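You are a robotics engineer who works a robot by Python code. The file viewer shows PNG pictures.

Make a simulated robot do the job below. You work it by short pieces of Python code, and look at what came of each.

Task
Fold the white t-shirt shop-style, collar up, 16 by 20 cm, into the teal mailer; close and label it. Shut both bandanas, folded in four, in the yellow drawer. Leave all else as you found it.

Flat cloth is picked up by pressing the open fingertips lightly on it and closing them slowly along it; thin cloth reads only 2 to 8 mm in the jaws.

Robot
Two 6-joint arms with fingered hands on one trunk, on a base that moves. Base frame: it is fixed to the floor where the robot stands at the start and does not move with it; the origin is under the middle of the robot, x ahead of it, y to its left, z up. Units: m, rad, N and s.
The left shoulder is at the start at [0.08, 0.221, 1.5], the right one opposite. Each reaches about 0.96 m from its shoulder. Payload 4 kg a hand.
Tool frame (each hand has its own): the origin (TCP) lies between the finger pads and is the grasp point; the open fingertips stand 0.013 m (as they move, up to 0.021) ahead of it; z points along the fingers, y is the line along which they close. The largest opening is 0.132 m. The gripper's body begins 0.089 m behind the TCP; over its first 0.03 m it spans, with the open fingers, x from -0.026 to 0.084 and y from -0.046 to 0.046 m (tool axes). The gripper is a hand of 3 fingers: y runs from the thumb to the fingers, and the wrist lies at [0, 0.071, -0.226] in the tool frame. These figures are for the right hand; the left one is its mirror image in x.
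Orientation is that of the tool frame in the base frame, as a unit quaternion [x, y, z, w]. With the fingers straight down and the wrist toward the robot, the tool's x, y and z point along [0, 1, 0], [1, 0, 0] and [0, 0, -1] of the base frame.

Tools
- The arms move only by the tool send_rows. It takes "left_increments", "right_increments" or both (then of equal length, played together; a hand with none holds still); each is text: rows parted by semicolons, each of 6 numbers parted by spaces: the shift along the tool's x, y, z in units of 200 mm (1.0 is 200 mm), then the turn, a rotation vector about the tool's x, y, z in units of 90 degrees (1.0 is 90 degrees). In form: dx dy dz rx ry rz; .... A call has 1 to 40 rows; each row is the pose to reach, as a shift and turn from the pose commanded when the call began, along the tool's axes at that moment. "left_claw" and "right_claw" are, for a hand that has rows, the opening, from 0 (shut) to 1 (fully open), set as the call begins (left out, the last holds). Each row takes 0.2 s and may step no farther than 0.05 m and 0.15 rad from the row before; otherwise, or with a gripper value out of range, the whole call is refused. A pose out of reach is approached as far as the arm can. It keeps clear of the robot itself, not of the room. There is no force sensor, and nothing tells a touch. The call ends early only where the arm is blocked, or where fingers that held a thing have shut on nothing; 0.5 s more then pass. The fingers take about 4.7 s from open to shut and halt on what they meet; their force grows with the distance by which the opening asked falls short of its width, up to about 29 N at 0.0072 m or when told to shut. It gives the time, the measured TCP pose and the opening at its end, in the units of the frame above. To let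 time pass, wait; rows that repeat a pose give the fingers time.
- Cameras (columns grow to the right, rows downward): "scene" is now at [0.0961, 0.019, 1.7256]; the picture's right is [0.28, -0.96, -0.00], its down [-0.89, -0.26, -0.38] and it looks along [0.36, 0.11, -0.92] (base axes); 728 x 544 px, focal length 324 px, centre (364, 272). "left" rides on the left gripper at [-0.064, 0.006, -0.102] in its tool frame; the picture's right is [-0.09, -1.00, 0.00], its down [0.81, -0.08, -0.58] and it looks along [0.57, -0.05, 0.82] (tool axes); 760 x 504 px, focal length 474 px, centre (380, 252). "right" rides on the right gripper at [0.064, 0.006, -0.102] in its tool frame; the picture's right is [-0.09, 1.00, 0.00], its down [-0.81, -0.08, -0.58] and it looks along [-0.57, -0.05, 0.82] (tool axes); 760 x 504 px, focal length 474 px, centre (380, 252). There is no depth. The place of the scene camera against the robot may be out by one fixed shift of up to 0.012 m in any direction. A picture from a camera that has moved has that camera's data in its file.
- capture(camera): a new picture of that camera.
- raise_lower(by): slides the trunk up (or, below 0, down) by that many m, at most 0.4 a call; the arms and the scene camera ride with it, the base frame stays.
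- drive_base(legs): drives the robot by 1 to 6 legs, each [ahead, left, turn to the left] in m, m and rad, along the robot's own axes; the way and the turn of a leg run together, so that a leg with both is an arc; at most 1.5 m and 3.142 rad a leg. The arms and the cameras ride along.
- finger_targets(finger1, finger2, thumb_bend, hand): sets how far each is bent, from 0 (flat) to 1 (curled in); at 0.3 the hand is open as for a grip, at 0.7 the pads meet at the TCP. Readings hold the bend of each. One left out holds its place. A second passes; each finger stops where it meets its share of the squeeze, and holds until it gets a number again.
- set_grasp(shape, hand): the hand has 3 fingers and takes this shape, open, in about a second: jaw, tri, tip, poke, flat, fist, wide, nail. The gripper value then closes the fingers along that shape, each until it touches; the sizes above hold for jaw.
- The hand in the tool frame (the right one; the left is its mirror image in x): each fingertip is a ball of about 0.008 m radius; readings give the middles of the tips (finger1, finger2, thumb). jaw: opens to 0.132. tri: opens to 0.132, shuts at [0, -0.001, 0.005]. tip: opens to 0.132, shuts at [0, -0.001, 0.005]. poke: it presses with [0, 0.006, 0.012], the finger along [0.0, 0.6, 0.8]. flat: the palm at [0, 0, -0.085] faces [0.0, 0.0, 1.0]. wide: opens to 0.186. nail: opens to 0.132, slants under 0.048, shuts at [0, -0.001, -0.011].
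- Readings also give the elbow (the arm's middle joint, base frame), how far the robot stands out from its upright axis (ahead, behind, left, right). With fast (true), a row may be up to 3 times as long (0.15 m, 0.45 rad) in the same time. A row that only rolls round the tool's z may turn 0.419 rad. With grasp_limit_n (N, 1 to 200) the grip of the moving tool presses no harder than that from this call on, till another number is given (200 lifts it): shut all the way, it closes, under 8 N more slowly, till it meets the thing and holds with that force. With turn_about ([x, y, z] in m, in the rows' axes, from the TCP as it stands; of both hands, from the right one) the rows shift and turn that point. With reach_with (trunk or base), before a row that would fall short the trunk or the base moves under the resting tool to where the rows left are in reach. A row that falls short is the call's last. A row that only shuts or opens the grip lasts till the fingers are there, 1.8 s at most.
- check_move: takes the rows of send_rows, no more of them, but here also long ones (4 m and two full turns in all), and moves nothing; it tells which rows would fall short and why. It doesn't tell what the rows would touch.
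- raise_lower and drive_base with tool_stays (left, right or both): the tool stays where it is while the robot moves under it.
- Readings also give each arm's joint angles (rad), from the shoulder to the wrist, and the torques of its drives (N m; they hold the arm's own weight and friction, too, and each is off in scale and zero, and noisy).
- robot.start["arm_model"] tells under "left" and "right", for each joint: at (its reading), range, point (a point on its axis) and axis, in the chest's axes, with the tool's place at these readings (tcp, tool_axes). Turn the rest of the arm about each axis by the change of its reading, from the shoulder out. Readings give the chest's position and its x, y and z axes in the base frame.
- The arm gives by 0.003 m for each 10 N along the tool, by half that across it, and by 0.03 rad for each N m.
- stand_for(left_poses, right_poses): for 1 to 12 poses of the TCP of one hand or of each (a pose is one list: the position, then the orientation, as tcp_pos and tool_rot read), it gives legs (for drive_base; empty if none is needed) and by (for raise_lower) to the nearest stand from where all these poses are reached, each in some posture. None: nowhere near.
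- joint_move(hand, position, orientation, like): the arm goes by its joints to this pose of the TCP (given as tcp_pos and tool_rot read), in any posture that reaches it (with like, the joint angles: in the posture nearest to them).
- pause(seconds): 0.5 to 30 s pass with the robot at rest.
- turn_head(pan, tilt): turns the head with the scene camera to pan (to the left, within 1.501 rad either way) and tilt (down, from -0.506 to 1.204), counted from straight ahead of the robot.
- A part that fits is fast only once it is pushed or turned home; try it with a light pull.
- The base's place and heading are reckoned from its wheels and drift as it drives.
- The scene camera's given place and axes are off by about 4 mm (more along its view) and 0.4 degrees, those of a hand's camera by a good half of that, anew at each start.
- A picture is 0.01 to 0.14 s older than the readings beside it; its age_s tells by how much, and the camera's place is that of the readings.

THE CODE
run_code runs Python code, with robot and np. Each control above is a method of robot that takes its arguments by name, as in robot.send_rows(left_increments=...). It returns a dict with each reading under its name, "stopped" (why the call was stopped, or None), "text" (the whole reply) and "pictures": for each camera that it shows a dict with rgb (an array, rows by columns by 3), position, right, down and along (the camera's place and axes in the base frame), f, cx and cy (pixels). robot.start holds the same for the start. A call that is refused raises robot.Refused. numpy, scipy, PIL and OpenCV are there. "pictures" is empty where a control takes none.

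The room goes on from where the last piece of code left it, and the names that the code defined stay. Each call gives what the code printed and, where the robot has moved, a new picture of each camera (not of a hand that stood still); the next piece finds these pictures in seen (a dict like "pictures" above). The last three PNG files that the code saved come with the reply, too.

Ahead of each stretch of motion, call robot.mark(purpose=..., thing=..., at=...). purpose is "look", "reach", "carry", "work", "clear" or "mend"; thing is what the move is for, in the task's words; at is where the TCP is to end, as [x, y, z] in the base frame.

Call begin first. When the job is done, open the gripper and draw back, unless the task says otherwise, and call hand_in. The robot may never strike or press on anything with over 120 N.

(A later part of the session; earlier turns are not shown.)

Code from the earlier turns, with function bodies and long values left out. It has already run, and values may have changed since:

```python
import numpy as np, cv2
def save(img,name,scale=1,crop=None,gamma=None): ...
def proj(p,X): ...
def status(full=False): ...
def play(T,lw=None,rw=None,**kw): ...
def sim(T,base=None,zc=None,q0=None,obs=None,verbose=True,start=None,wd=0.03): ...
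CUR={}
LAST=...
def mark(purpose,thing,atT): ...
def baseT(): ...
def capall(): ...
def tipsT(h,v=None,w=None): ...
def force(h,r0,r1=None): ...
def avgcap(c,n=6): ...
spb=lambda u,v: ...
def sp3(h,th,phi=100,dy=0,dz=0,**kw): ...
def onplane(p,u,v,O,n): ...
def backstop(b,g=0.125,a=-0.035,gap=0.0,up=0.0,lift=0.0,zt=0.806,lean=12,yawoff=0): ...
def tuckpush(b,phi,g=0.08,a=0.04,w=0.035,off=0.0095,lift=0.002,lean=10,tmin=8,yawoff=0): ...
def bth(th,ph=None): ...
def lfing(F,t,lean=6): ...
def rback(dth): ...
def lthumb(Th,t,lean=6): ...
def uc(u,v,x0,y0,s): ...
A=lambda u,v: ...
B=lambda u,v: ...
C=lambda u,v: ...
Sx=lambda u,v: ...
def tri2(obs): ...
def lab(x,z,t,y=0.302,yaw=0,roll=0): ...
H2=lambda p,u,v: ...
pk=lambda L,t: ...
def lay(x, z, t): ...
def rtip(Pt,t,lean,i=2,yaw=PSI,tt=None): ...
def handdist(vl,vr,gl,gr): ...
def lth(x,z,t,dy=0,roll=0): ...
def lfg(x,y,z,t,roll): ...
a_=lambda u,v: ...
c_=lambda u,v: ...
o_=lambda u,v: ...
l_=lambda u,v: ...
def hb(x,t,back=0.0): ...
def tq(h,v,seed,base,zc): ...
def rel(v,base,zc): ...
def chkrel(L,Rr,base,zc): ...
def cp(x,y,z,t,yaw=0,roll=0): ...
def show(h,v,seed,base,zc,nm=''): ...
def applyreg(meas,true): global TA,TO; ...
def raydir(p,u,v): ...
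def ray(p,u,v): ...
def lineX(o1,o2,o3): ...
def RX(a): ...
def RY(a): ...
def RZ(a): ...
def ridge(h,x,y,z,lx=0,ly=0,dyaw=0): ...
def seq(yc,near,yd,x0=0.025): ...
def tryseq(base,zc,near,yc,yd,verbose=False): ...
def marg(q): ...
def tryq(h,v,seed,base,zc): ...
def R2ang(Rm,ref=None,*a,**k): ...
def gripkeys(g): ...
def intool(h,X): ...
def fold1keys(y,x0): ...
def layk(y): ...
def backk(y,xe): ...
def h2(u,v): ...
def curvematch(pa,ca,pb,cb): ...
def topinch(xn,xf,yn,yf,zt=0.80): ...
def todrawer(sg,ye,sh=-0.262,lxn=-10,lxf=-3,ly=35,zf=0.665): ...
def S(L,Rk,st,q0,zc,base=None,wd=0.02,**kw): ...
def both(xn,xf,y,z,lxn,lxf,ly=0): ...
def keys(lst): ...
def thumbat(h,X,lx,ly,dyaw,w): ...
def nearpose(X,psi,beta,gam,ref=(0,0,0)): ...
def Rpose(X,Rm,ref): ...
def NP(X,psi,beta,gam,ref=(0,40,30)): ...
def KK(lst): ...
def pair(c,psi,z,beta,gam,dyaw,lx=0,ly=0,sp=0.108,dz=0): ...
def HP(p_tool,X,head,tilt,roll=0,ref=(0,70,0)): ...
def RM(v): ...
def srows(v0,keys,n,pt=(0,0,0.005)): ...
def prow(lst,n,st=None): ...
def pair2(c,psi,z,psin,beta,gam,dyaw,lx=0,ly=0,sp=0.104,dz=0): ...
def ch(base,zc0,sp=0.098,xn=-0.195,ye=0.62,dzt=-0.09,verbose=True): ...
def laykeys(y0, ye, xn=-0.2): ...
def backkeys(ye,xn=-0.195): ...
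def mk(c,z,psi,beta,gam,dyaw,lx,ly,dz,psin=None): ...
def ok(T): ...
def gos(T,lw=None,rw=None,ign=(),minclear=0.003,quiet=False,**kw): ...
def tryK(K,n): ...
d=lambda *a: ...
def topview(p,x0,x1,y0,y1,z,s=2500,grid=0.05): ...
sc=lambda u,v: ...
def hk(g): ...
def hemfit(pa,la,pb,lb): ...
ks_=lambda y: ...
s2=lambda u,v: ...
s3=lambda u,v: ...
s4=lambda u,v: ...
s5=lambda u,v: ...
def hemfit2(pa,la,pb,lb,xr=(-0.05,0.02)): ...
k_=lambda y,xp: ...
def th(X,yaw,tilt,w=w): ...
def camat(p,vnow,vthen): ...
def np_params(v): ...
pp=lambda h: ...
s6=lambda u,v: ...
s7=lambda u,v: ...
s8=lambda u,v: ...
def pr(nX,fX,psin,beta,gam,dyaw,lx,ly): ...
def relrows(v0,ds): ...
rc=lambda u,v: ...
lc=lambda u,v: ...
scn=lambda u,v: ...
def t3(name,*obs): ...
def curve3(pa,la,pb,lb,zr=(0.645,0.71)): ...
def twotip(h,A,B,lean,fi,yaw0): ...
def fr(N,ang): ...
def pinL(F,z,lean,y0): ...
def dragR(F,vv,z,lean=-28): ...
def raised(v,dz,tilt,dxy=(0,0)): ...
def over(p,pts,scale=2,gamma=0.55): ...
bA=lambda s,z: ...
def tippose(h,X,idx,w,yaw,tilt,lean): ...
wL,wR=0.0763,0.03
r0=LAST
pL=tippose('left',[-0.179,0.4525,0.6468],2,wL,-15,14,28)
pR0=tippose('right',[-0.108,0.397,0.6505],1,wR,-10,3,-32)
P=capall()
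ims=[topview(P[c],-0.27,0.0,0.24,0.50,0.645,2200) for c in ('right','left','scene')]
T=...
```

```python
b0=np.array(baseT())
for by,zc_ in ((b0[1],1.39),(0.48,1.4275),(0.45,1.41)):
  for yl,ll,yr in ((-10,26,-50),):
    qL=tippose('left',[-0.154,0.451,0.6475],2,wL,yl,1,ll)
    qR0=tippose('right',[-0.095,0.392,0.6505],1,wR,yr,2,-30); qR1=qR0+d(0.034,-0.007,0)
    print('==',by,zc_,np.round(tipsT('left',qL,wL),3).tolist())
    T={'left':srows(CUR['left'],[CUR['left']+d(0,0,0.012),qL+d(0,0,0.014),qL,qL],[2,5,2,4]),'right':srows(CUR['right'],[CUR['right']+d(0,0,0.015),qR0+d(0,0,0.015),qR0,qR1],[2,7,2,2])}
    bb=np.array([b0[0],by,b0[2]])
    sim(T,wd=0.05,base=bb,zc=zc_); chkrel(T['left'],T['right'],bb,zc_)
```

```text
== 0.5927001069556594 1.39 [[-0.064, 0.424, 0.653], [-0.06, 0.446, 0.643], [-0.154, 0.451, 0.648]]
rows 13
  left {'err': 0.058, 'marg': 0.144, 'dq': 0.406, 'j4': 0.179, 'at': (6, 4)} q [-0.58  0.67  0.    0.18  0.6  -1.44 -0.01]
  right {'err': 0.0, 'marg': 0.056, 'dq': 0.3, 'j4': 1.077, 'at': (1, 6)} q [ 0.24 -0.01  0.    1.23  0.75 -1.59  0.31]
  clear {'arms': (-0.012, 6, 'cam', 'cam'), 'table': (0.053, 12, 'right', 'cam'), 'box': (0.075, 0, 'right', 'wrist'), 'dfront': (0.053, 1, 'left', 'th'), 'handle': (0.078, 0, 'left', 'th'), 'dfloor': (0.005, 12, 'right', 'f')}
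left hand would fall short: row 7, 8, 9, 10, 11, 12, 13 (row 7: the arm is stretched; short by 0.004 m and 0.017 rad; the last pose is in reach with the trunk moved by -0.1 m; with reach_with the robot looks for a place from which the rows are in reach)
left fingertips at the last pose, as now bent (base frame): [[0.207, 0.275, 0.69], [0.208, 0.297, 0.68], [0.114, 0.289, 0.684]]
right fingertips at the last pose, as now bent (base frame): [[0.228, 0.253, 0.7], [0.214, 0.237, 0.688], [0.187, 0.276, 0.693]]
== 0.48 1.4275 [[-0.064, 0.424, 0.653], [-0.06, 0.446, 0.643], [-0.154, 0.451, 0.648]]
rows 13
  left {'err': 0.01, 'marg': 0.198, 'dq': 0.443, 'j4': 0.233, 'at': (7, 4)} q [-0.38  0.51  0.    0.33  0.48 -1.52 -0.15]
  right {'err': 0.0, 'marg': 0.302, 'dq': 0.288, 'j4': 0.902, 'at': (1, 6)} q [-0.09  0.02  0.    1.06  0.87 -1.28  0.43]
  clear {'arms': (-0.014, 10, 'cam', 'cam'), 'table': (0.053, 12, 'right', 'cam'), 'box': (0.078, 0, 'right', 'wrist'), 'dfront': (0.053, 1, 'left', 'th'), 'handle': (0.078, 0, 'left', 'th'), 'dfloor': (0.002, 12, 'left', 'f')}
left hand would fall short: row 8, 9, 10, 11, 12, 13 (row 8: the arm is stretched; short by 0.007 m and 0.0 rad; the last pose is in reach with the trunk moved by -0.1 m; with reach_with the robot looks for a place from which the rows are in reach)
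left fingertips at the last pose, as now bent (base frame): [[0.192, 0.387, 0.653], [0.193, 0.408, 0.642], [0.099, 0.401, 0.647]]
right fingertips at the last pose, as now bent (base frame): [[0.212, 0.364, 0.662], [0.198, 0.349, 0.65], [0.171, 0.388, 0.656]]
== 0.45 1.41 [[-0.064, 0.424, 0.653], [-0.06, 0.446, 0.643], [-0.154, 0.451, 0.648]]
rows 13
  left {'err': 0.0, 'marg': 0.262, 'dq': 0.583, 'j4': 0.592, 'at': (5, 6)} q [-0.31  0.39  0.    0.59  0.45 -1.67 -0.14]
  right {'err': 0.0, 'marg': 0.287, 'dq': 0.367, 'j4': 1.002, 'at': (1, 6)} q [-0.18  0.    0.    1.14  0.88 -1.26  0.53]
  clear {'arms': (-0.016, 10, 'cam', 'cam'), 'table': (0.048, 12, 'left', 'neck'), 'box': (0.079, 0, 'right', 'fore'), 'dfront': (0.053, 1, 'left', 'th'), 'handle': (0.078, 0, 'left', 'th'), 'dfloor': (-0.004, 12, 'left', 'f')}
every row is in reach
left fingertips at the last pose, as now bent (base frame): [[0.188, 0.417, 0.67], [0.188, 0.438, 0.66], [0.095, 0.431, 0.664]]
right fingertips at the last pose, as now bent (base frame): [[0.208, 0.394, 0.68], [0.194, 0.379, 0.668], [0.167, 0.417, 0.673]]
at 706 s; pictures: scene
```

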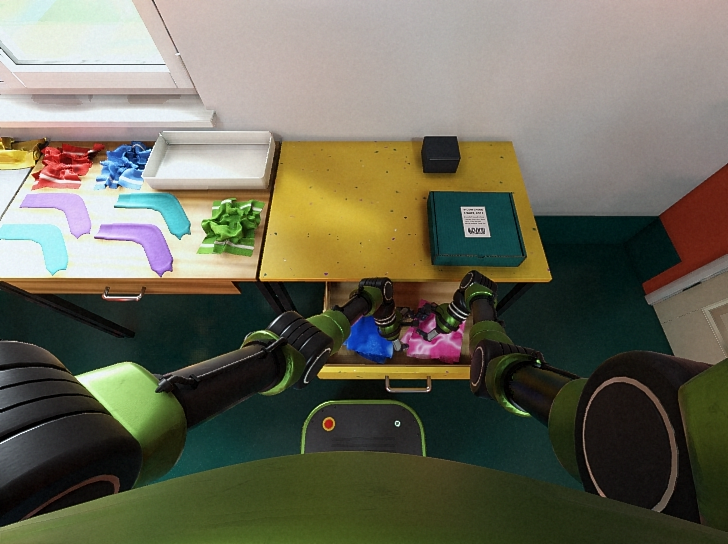

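```python
def ridgetip(h,X,idx,w,lx,ly,dyaw):
    v=ridge(h,0,0,0,lx,ly,dyaw); t=tipsT(h,v,w); v[:3]+=np.array(X)-t[idx]; return v
for lx,ly,dy,yr in ((-18,5,0,-10),(-20,5,15,-25),(-22,6,25,-25),(-20,5,-10,-35)):
    qL=ridgetip('left',[-0.155,0.4535,0.647],1,0.006,lx,ly,dy)
    qR0=tippose('right',[-0.095,0.392,0.6505],1,wR,yr,3,-32); qR1=qR0+d(0.034,-0.007,0)
    print('==',lx,ly,dy,yr,np.round(tipsT('left',qL,0.006),3).tolist())
    Lc,Rc=CUR['left'],CUR['right']
    T={'left':srows(Lc,[Lc+d(0,0,0.012),np.r_[-0.15,0.49,0.73,35,15,-20],qL+d(0,0.005,0.035),qL,qL],[2,6,9,3,4]),'right':srows(Rc,[Rc+d(0,0,0.015),raised(qR0,0.03,3,(0,-0.02)),raised(qR0,0.03,3,(0,-0.01)),qR0,qR1],[2,6,9,3,4])}
    sim(T,wd=0.03); print(ok(T))
```

```text
== -18 5 0 -10 [[-0.132, 0.454, 0.654], [-0.155, 0.454, 0.647], [-0.144, 0.431, 0.654]]
rows 24
  left {'err': 0.0, 'marg': 0.583, 'dq': 0.178, 'j4': 0.653, 'at': (3, 6)} q [-0.88  0.1   0.    0.99  0.77 -0.39  1.73]
  right {'err': 0.0, 'marg': 0.139, 'dq': 0.09, 'j4': 0.627, 'at': (7, 6)} q [ 0.25  0.33  0.    0.63  0.39 -1.7  -0.37]
  clear {'arms': (-0.007, 19, 'th', 'th'), 'table': (0.052, 23, 'right', 'palm'), 'box': (0.048, 23, 'right', 'wrist'), 'dfront': (0.039, 23, 'left', 'palm'), 'handle': (0.077, 2, 'left', 'th'), 'dfloor': (-0.002, 23, 'left', 'f')}
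True
== -20 5 15 -25 [[-0.133, 0.46, 0.655], [-0.155, 0.454, 0.647], [-0.139, 0.435, 0.654]]
rows 24
  left {'err': 0.0, 'marg': 0.257, 'dq': 0.402, 'j4': 0.653, 'at': (19, 7)} q [-0.97  0.11  0.    0.97 -0.06 -0.23  2.75]
  right {'err': 0.0, 'marg': 0.191, 'dq': 0.077, 'j4': 0.817, 'at': (2, 6)} q [ 0.27  0.2   0.    0.82  0.54 -1.67 -0.16]
  clear {'arms': (-0.016, 20, 'th', 'th'), 'table': (0.064, 23, 'right', 'palm'), 'box': (0.074, 0, 'right', 'wrist'), 'dfront': (0.032, 19, 'left', 'palm'), 'handle': (0.077, 23, 'left', 'palm'), 'dfloor': (-0.002, 23, 'left', 'f')}
True
== -22 6 25 -25 [[-0.135, 0.464, 0.656], [-0.155, 0.454, 0.647], [-0.136, 0.438, 0.655]]
rows 24
  left {'err': 0.195, 'marg': 0.0, 'dq': 0.512, 'j4': 0.653, 'at': (16, 7)} q [-1.06  0.15  0.    0.94 -0.81 -0.33  3.  ]
  right {'err': 0.0, 'marg': 0.191, 'dq': 0.077, 'j4': 0.817, 'at': (2, 6)} q [ 0.27  0.2   0.    0.82  0.54 -1.67 -0.16]
  clear {'arms': (-0.006, 19, 'palm', 'palm'), 'table': (0.064, 23, 'right', 'palm'), 'box': (0.074, 0, 'right', 'wrist'), 'dfront': (0.039, 19, 'left', 'neck'), 'handle': (0.077, 2, 'left', 'th'), 'dfloor': (0.005, 23, 'right', 'f')}
left hand would fall short: row 17, 18, 19, 20, 21, 22, 23, 24 (row 17: joint 6 at its end (1 is at the shoulder); short by 0.004 m and 0.105 rad; another posture of the arm reaches the last pose; with reach_with the robot looks for a place from which the rows are in reach)
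left fingertips at the last pose, as now bent (base frame): [[0.112, 0.334, 0.652], [0.094, 0.321, 0.643], [0.153, 0.249, 0.6
False
== -20 5 -10 -35 [[-0.133, 0.45, 0.655], [-0.155, 0.454, 0.647], [-0.148, 0.429, 0.654]]
rows 24
  left {'err': 0.0, 'marg': 0.583, 'dq': 0.151, 'j4': 0.653, 'at': (3, 6)} q [-0.85  0.1   0.    0.98  0.94 -0.5   1.42]
  right {'err': 0.0, 'marg': 0.192, 'dq': 0.072, 'j4': 0.845, 'at': (1, 6)} q [ 0.27  0.13  0.    0.91  0.64 -1.61 -0.02]
  clear {'arms': (-0.015, 16, 'th', 'th'), 'table': (0.062, 23, 'right', 'cam'), 'box': (0.074, 0, 'right', 'wrist'), 'dfront': (0.034, 23, 'left', 'palm'), 'handle': (0.077, 2, 'left', 'th'), 'dfloor': (-0.002, 23, 'left', 'f')}
True
at 706 s; pictures: scene
```

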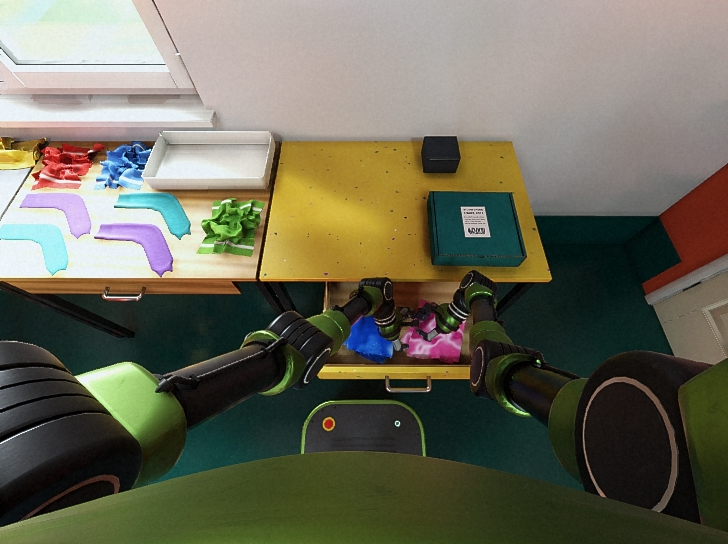

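```python
wS=0.004
qL=ridgetip('left',[-0.155,0.4535,0.647],1,wS,-20,5,0)
qR0=tippose('right',[-0.088,0.388,0.6505],1,wS,-14,3,-32); qR1=qR0+d(0.034,-0.007,0)
print(np.round(tipsT('left',qL,wS),3).tolist(),np.round(tipsT('right',qR0,wS),3).tolist())
Lc,Rc=CUR['left'],CUR['right']
T={'left':srows(Lc,[Lc+d(0,0,0.012),np.r_[-0.15,0.49,0.73,35,15,-20],qL+d(0,0.005,0.035),qL,qL],[2,6,9,3,4]),'right':srows(Rc,[Rc+d(0,0,0.015),raised(qR0,0.03,3,(0,-0.02)),raised(qR0,0.03,3,(0,-0.01)),qR0,qR1],[2,6,9,3,4])}
q,res,m=sim(T,wd=wS); good=ok(T); print(good)
if good and m['arms'][0]>0.008:
    mark('mend','pink bandana',qL)
    T0={h:T[h][:2] for h in T}; play(T0)
    T1={'left':srows(CUR['left'],[np.r_[-0.15,0.49,0.73,35,15,-20],qL+d(0,0.005,0.035),qL+d(0,0,0.012)],[6,9,2]),'right':srows(CUR['right'],[raised(qR0,0.03,3,(0,-0.02)),raised(qR0,0.03,3,(0,-0.01)),qR0+d(0,0,0.02)],[6,9,2])}
    assert ok(T1); play(T1,lw=wS,rw=wS); status()
    P=capall(); r0=LAST
    print(np.round(tipsT('left'),4),np.round(tipsT('right'),4))
    pts=[[-0.155,0.4535,0.641],[-0.088,0.388,0.645]]
    save(over(P['left'],pts),'l.png'); save(over(P['right'],pts),'r.png')
```

```text
[[-0.132, 0.454, 0.655], [-0.155, 0.454, 0.647], [-0.144, 0.433, 0.654]] [[-0.083, 0.408, 0.663], [-0.088, 0.388, 0.65], [-0.106, 0.403, 0.657]]
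rows 24
  left {'err': 0.0, 'marg': 0.583, 'dq': 0.193, 'j4': 0.653, 'at': (3, 6)} q [-0.89  0.09  0.    0.99  0.75 -0.35  1.74]
  right {'err': 0.0, 'marg': 0.169, 'dq': 0.098, 'j4': 0.514, 'at': (7, 6)} q [ 0.26  0.4   0.    0.51  0.42 -1.64 -0.34]
  clear {'arms': (0.006, 19, 'th', 'th'), 'table': (0.036, 23, 'right', 'palm'), 'box': (0.037, 23, 'right', 'wrist'), 'dfront': (0.034, 19, 'left', 'palm'), 'handle': (0.077, 2, 'left', 'th'), 'dfloor': (-0.001, 19, 'left', 'f')}
True
at 706 s; pictures: scene
```

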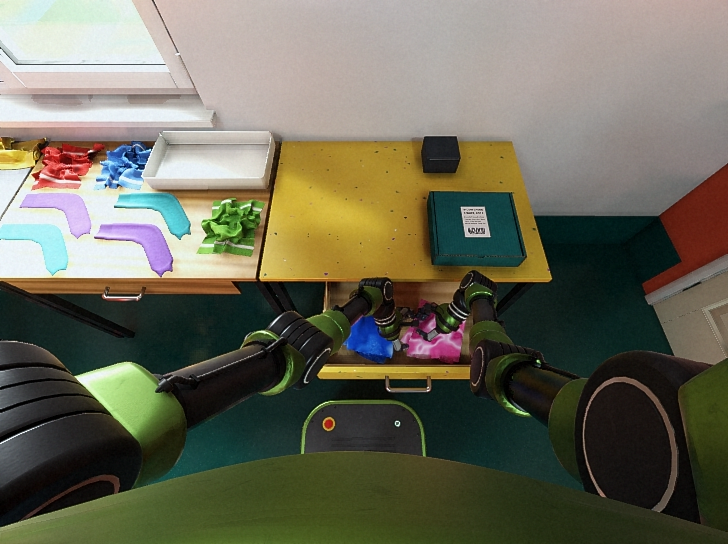

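```python
qR0=tippose('right',[-0.084,0.382,0.6505],1,wS,-14,3,-32); qR1=qR0+d(0.034,-0.007,0)
T={'left':srows(Lc,[Lc+d(0,0,0.012),np.r_[-0.15,0.49,0.73,35,15,-20],qL+d(0,0.005,0.035),qL,qL],[2,6,9,3,4]),'right':srows(Rc,[Rc+d(0,0,0.015),raised(qR0,0.03,3,(0,-0.02)),raised(qR0,0.03,3,(0,-0.01)),qR0,qR1],[2,6,9,3,4])}
q,res,m=sim(T,wd=wS); good=ok(T); print(good)
if good and m['arms'][0]>0.008:
    mark('mend','pink bandana',qL)
    T0={h:T[h][:2] for h in T}; play(T0)
    T1={'left':srows(CUR['left'],[np.r_[-0.15,0.49,0.73,35,15,-20],qL+d(0,0.005,0.035),qL+d(0,0,0.012)],[6,9,2]),'right':srows(CUR['right'],[raised(qR0,0.03,3,(0,-0.02)),raised(qR0,0.03,3,(0,-0.01)),qR0+d(0,0,0.02)],[6,9,2])}
    assert ok(T1); play(T1,lw=wS,rw=wS); status()
    P=capall(); r0=LAST
    print(np.round(tipsT('left'),4),np.round(tipsT('right'),4))
    pts=[[-0.155,0.4535,0.641],[-0.084,0.382,0.645]]
    save(over(P['left'],pts),'l.png'); save(over(P['right'],pts),'r.png')
```

```text
rows 24
  left {'err': 0.0, 'marg': 0.583, 'dq': 0.193, 'j4': 0.653, 'at': (3, 6)} q [-0.89  0.09  0.    0.99  0.75 -0.35  1.74]
  right {'err': 0.0, 'marg': 0.17, 'dq': 0.102, 'j4': 0.445, 'at': (7, 6)} q [ 0.27  0.44  0.    0.45  0.42 -1.62 -0.36]
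  clear {'arms': (0.013, 19, 'th', 'th'), 'table': (0.032, 23, 'right', 'palm'), 'box': (0.033, 23, 'right', 'wrist'), 'dfront': (0.034, 19, 'left', 'palm'), 'handle': (0.077, 2, 'left', 'th'), 'dfloor': (-0.001, 19, 'left', 'f')}
True
left T [-0.1454  0.4437  0.668 ] [89.8 19.9 -4.8] err mm [ 0.  -0.6 -0.6] w 0.0043 bend [0.69, 0.68, 0.68]
right T [-0.0937  0.3913  0.6803] [-12.2  10.2  30.4] err mm [-1.6 -0.7 -0.3] w 0.0038 bend [0.69, 0.69, 0.69]
t 711.3 base T [-0.5287  0.5927] -0.0043 chest z 1.4275
[[-0.1327  0.4529  0.6662]
 [-0.1552  0.4525  0.6589]
 [-0.1446  0.4322  0.6656]] [[-0.081   0.4014  0.6829]
 [-0.0861  0.3815  0.6706]
 [-0.1034  0.3956  0.6767]]
at 711 s; pictures: scene, right, left, l.png, r.png
```

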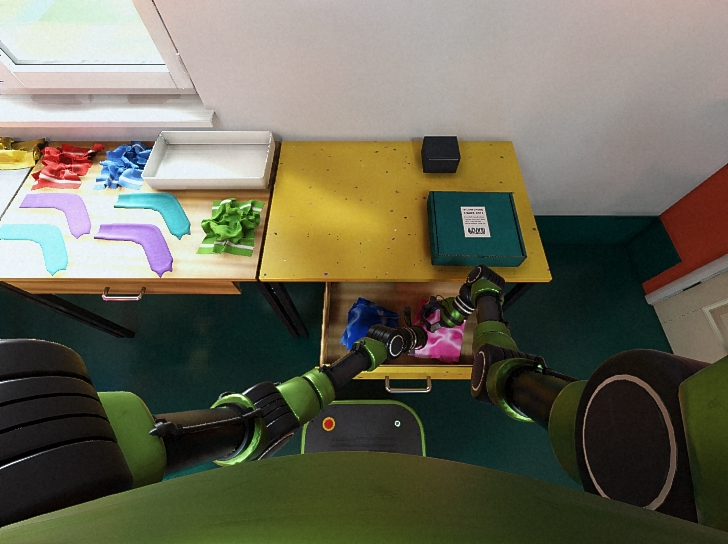

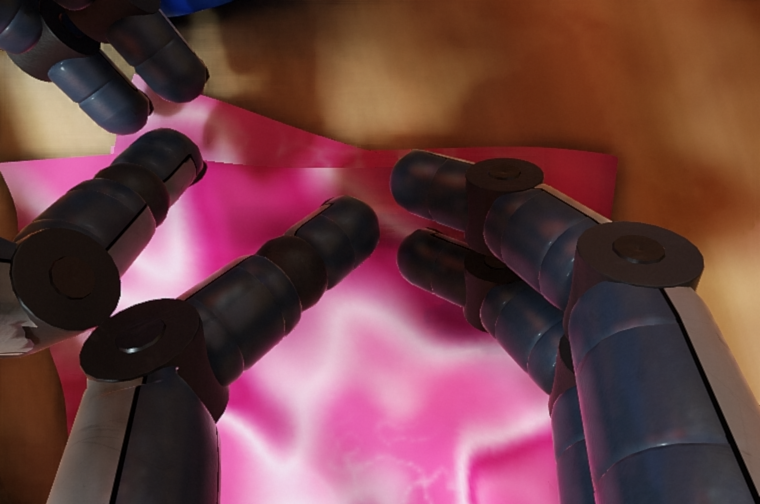

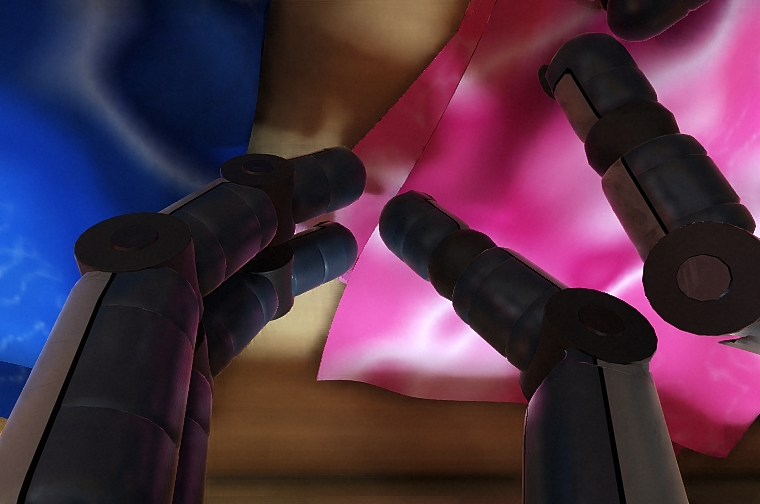

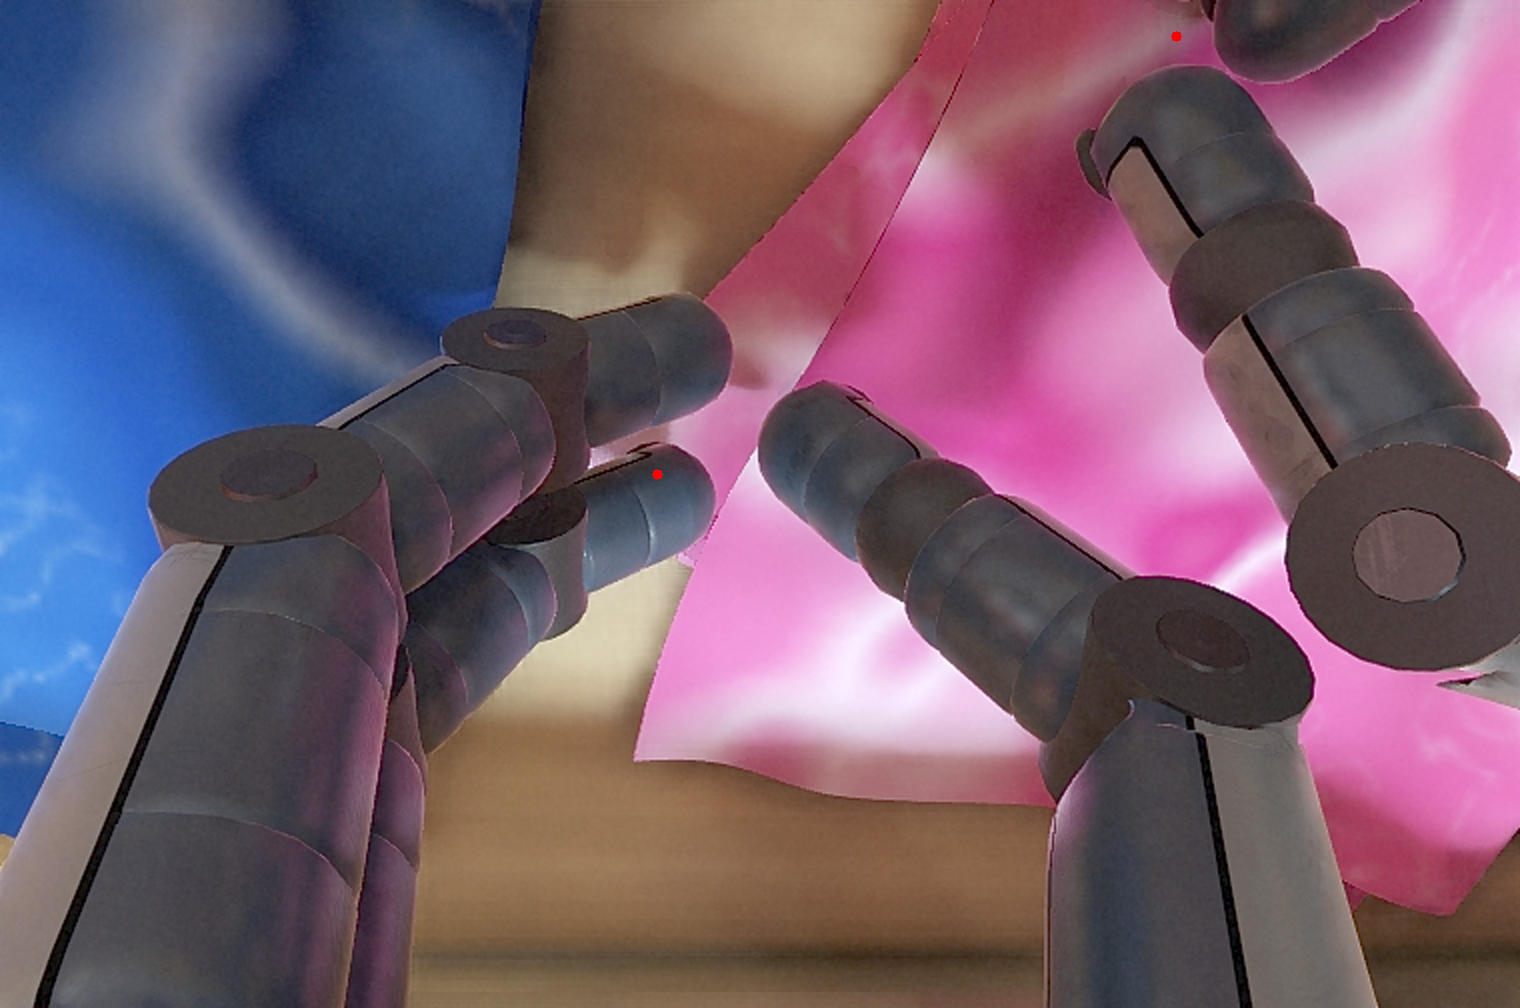

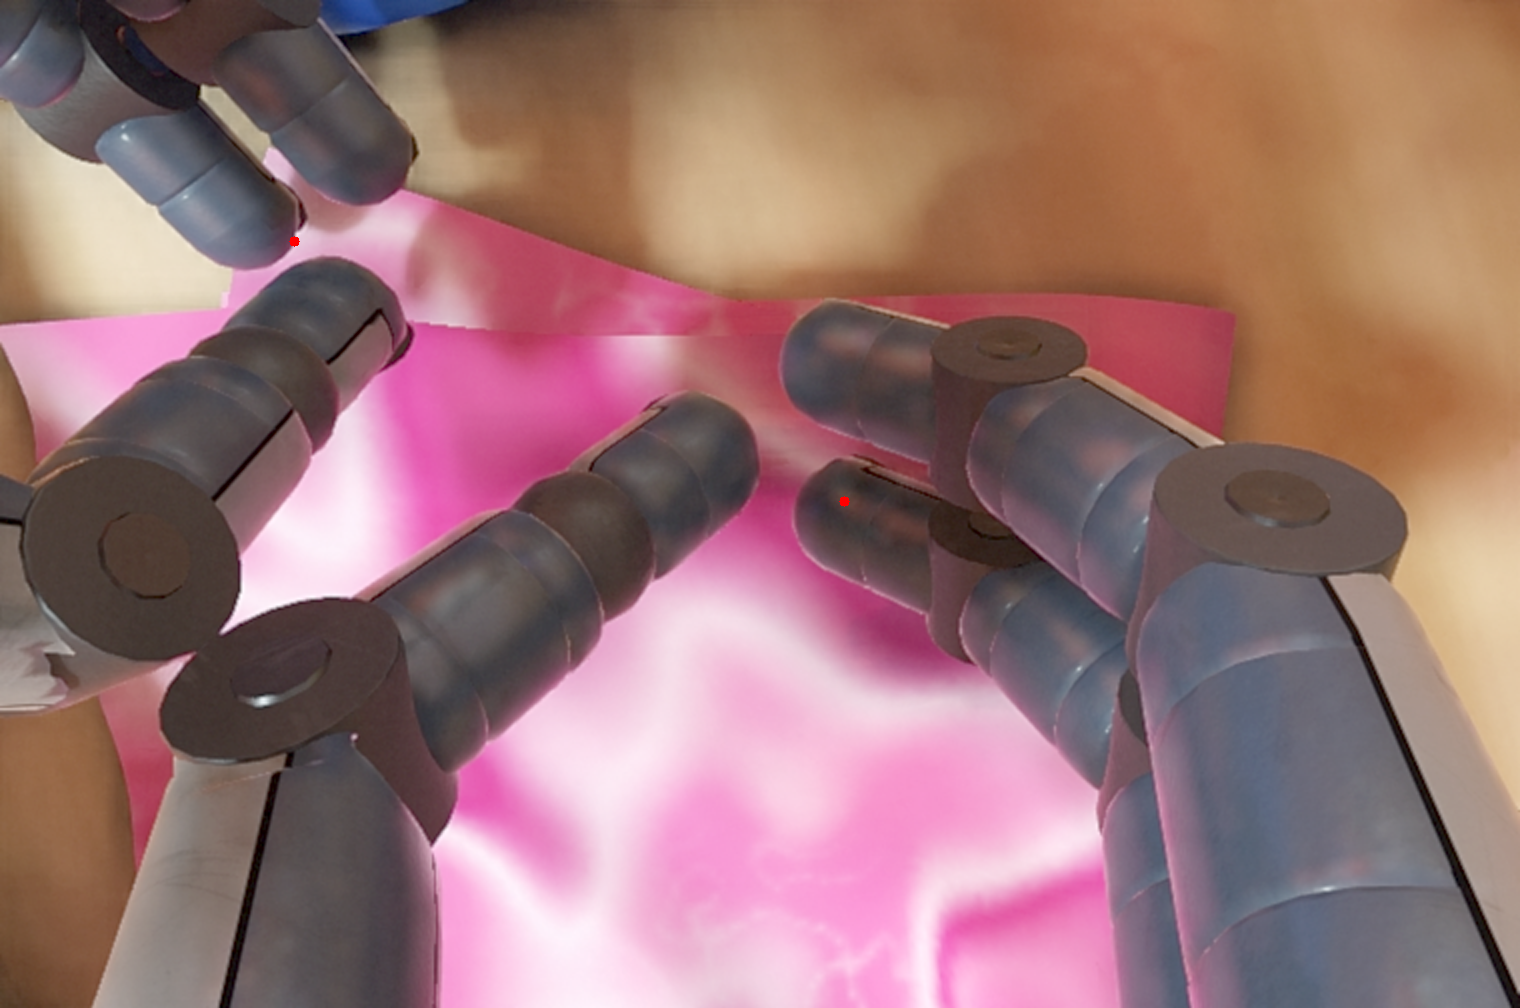

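```python
qL=ridgetip('left',[-0.1515,0.4515,0.647],1,wS,-21,5,0)
qR0=tippose('right',[-0.081,0.381,0.6505],1,wS,-14,3,-32)
T={'left':srows(CUR['left'],[qL+d(0,0,0.005),qL],[2,2]),'right':srows(CUR['right'],[qR0+d(0,0,0.008),qR0],[2,2])}
gos(T,ign=('dfloor',),quiet=True)
print(force('left',r0),force('right',r0)); print(np.round(tipsT('left'),4),np.round(tipsT('right'),4))
mark('mend','pink bandana',qR0+d(0.03,-0.006,0))
gos({'right':srows(CUR['right'],[qR0+d(0.012,-0.0025,0)],[3])},ign=('dfloor',),quiet=True)
print(force('left',r0),force('right',r0))
P=capall()
ims=[topview(P[c],-0.27,0.0,0.24,0.50,0.645,2200) for c in ('right','left')]
save(np.hstack(ims),'t.png',1,gamma=0.7)
```

```text
left T [-0.1412  0.4424  0.6586] [89.7 20.9 -4.9] err mm [0.9 0.1 1.8] w 0.005 bend [0.69, 0.7, 0.68]
right T [-0.0904  0.3905  0.6609] [-12.2  10.3  30.5] err mm [-1.3 -0.6  0.3] w 0.0038 bend [0.69, 0.69, 0.69]
t 712.8 base T [-0.5287  0.5927] -0.0043 chest z 1.4277
[-1.7  7.1 12.4] [0.7 1.2 1.3]
[[-0.1286  0.4516  0.657 ]
 [-0.1513  0.451   0.6492]
 [-0.1403  0.4309  0.6563]] [[-0.0777  0.4005  0.6636]
 [-0.0828  0.3807  0.6512]
 [-0.1001  0.3947  0.6573]]
left T [-0.1412  0.442   0.659 ] [89.7 20.8 -4.8] err mm [ 0.9 -0.3  2.2] w 0.0043 bend [0.69, 0.69, 0.68]
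right T [-0.0786  0.3876  0.6608] [-12.2  10.3  30.5] err mm [-1.6 -1.   0.2] w 0.0038 bend [0.69, 0.7, 0.69]
t 713.9 base T [-0.5287  0.5927] -0.0043 chest z 1.4276
[-0.9  4.2  9.9] [-1.3  0.2  0.5]
at 714 s; pictures: scene, right, left, t.png
```

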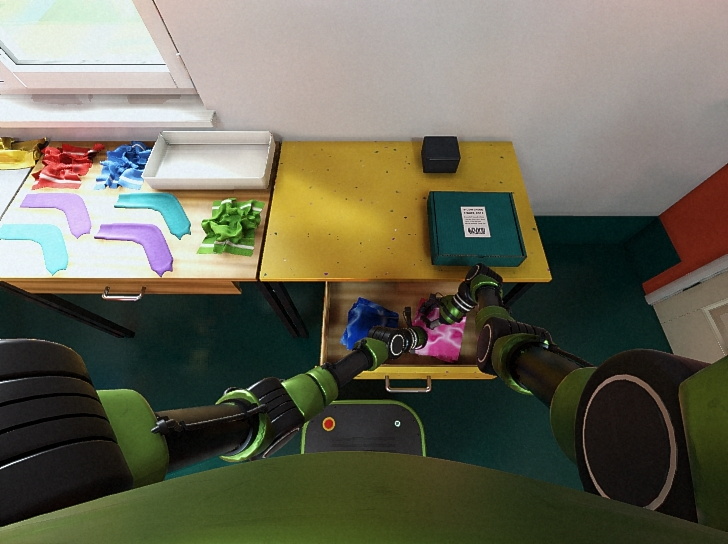

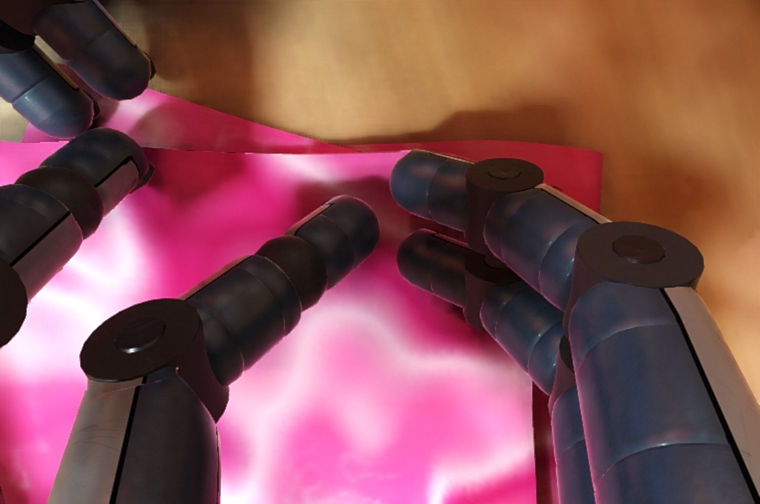

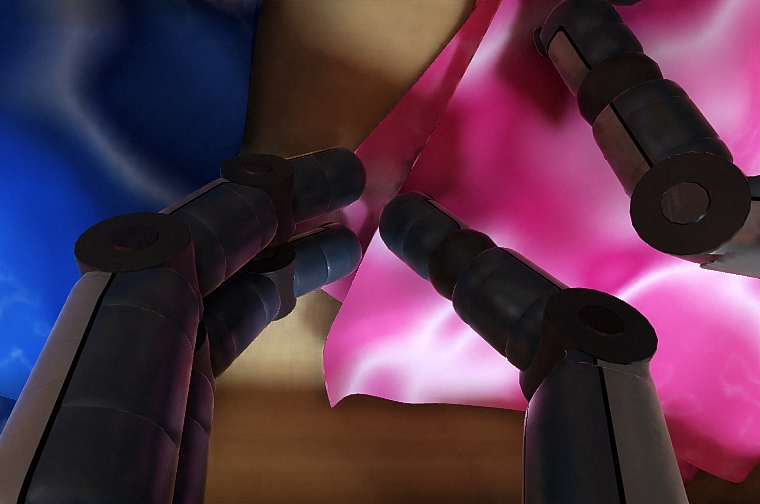

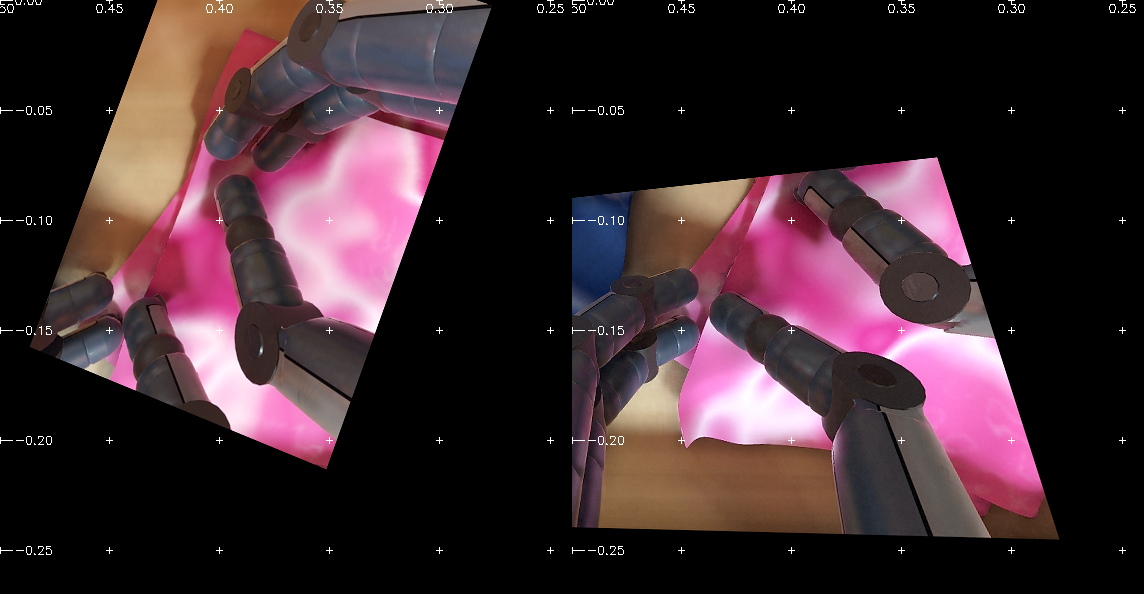

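```python
gos({'right':srows(CUR['right'],[qR0+d(0.034,-0.007,-0.0002)],[5])},ign=('dfloor',))
print(force('left',r0),force('right',r0))
P=capall(); P['scene']=avgcap('scene',4)
ims=[topview(P[c],-0.27,0.0,0.24,0.50,0.645,2200) for c in ('right','left','scene')]
save(np.hstack(ims),'t.png',1,gamma=0.7)
save(over(P['left'],[]),'l.png')
```

```text
rows 5
  right {'err': 0.0, 'marg': 0.328, 'dq': 0.071, 'j4': 0.389, 'at': (0, 6)} q [ 0.27  0.47  0.    0.39  0.41 -1.59 -0.37]
  clear {'arms': (0.024, 0, 'th', 'th'), 'table': (0.029, 4, 'right', 'palm'), 'box': (0.03, 4, 'right', 'wrist'), 'dfront': (0.041, 4, 'left', 'palm'), 'dright': (0.079, 4, 'right', 'neck'), 'dfloor': (-0.001, 0, 'left', 'f')}
left T [-0.1413  0.4418  0.6595] [89.7 20.8 -4.8] err mm [ 0.8 -0.5  2.7] w 0.0041 bend [0.69, 0.69, 0.68]
right T [-0.0562  0.3833  0.6603] [-12.2  10.3  30.5] err mm [-1.2 -0.7 -0.1] w 0.0043 bend [0.69, 0.7, 0.69]
t 715.8 base T [-0.5287  0.5927] -0.0043 chest z 1.4276
[-0.5  3.7  9.9] [-1.1  2.1 -3.7]
at 716 s; pictures: scene, right, t.png, l.png
```

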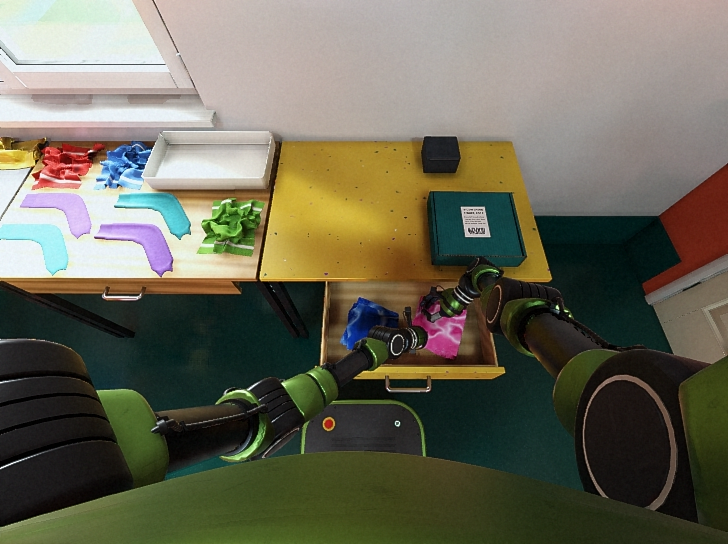

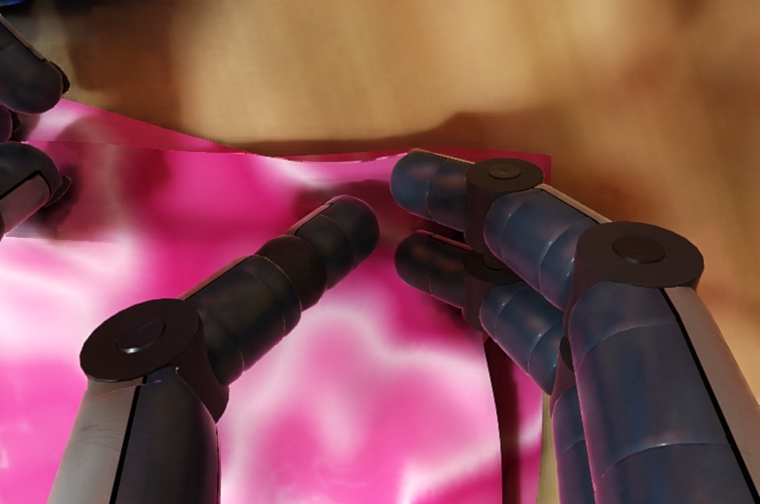

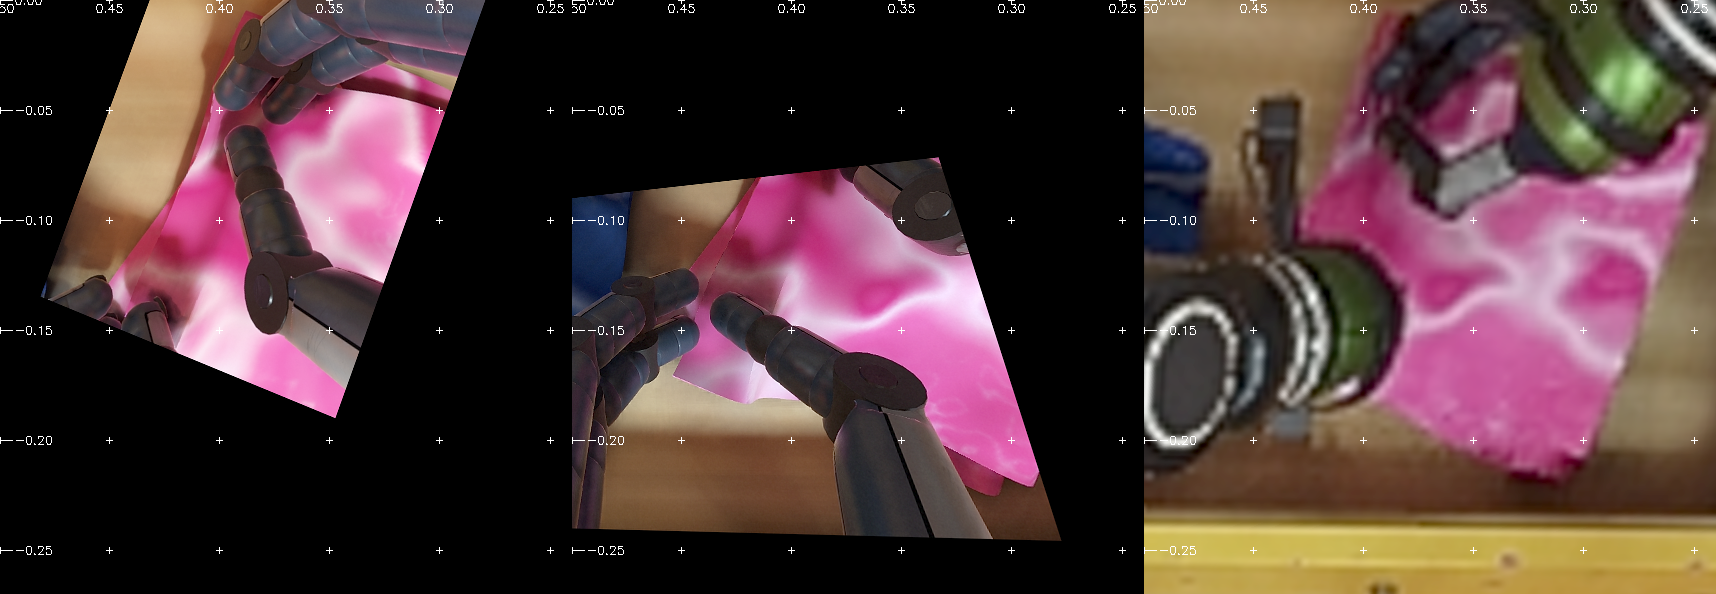

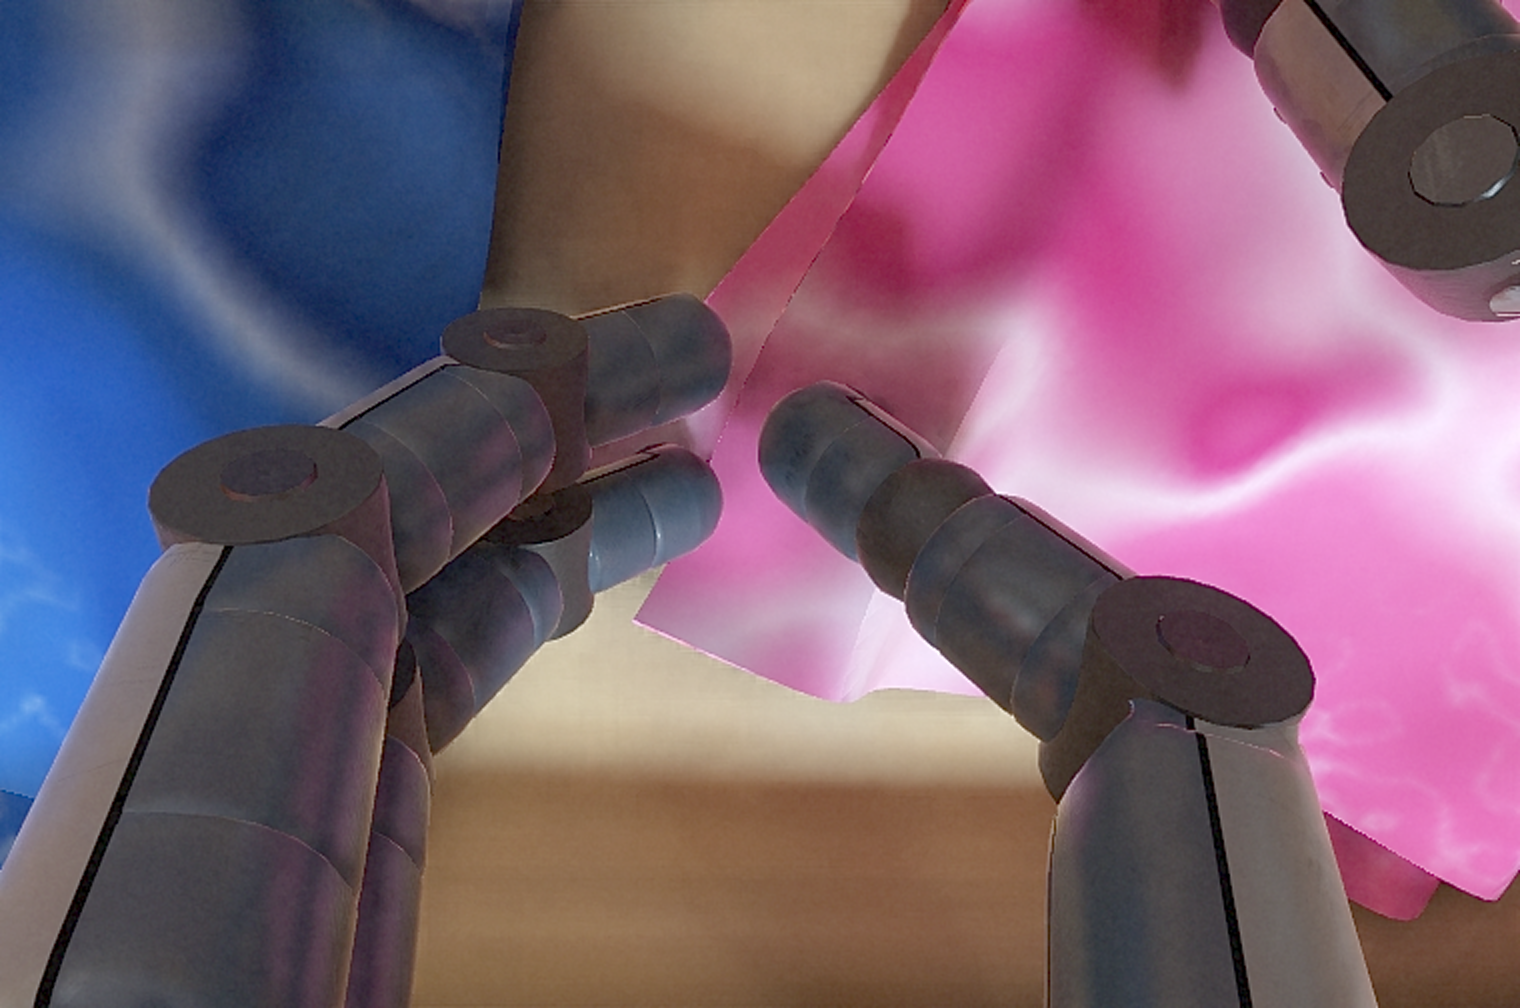

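```python
Lc,Rc=CUR['left'].copy(),CUR['right'].copy()
Lk=[Lc+d(0,0,0.01),Lc+d(0,0.01,0.05),np.r_[-0.16,0.56,0.80,65,25,-12],np.r_[-0.17,0.72,0.88,35,35,-10]]
Rk=[Rc+d(0,0,0.01),raised(Rc,0.05,8,(-0.015,-0.005)),np.r_[-0.15,0.31,0.81,-10,30,20],np.r_[-0.25,0.24,0.86,-5,35,8]]
T={'left':srows(Lc,Lk,[2,2,5,6]),'right':srows(Rc,Rk,[2,2,5,6])}
mark('clear','pink bandana',Rk[-1])
q,res,m=sim(T,wd=0.004); print(ok(T))
```

```text
rows 15
  left {'err': 0.0, 'marg': 0.35, 'dq': 0.155, 'j4': 1.011, 'at': (14, 4)} q [-0.07 -0.51  0.    2.22  0.55 -1.64  0.63]
  right {'err': 0.0, 'marg': 0.026, 'dq': 0.347, 'j4': 0.486, 'at': (9, 6)} q [ 0.92 -0.46  0.    2.17  0.05 -1.92 -0.85]
  clear {'arms': (0.035, 3, 'th', 'th'), 'table': (0.029, 0, 'right', 'palm'), 'box': (0.033, 0, 'right', 'wrist'), 'dfront': (0.038, 0, 'left', 'palm'), 'dfloor': (0.004, 0, 'left', 'f')}
right hand would fall short: row 14, 15 (row 14: the arm would meet the robot's body; short by 0.018 m and 0.035 rad; the last pose is in reach with the trunk moved by 0.15 m; with reach_with the robot looks for a place from which the rows are in reach)
left fingertips at the last pose, as now bent (base frame): [[0.077, 0.553, 0.884], [0.063, 0.568, 0.873], [0.057, 0.545, 0.872]]
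right fingertips
False
at 716 s; pictures: scene
```

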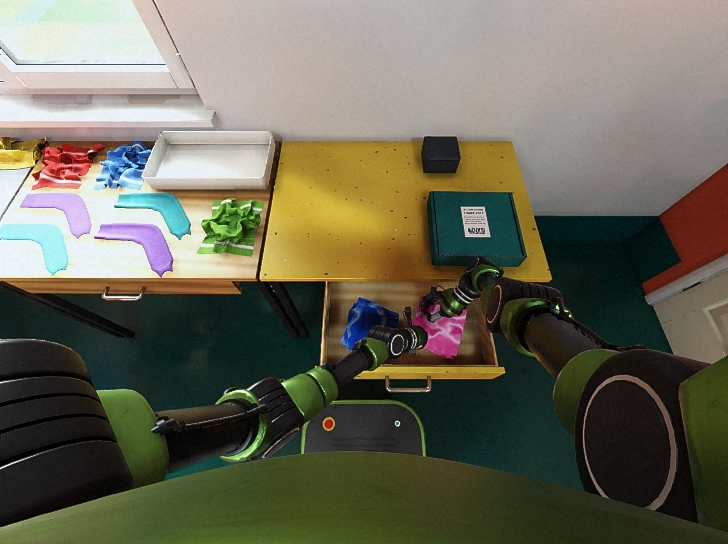

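```python
Lk=[Lc+d(0,0,0.01),Lc+d(0,0.01,0.05),np.r_[-0.11,0.55,0.80,90,14,-16],np.r_[-0.085,0.66,0.86,90,8,-28]]
Rk=[Rc+d(0,0,0.01),raised(Rc,0.05,8,(-0.015,-0.005)),np.r_[-0.13,0.37,0.78,-6,30,29],np.r_[-0.16,0.37,0.83,-3,37,29]]
T={'left':srows(Lc,Lk,[2,2,4,4]),'right':srows(Rc,Rk,[2,2,4,4])}
mark('clear','pink bandana',Rk[-1])
gos(T,ign=('dfloor',))
P={c:avgcap(c,4) for c in ('scene','left','right')}
ims=[topview(P[c],-0.27,0.02,0.22,0.70,0.648,1600) for c in ('right','left')]
save(np.hstack(ims),'t.png',1,gamma=0.6)
save(topview(P['scene'],-0.27,0.02,0.22,0.70,0.648,2200),'s.png',1,gamma=0.6)
```

```text
rows 12
  left {'err': 0.0, 'marg': 0.486, 'dq': 0.137, 'j4': 1.011, 'at': (11, 6)} q [ 0.05 -0.14  0.    1.75  1.19 -1.52  1.5 ]
  right {'err': 0.0, 'marg': 0.14, 'dq': 0.347, 'j4': 0.486, 'at': (8, 6)} q [ 0.49 -0.38  0.    1.95  0.46 -1.86 -0.4 ]
  clear {'arms': (0.035, 3, 'th', 'th'), 'table': (0.029, 0, 'right', 'palm'), 'box': (0.033, 0, 'right', 'wrist'), 'dfront': (0.038, 0, 'left', 'palm'), 'dfloor': (0.004, 0, 'left', 'f')}
left T [-0.0844  0.6591  0.8592] [ 90.    8.  -28.1] err mm [ 0.6 -0.9 -0.8] w 0.0048 bend [0.69, 0.69, 0.68]
right T [-0.1611  0.3704  0.8297] [-3.  36.8 29. ] err mm [-1.1  0.4 -0.3] w 0.0041 bend [0.69, 0.68, 0.69]
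t 719.6 base T [-0.5287  0.5927] -0.0043 chest z 1.4275
at 720 s; pictures: scene, right, left, t.png, s.png
```

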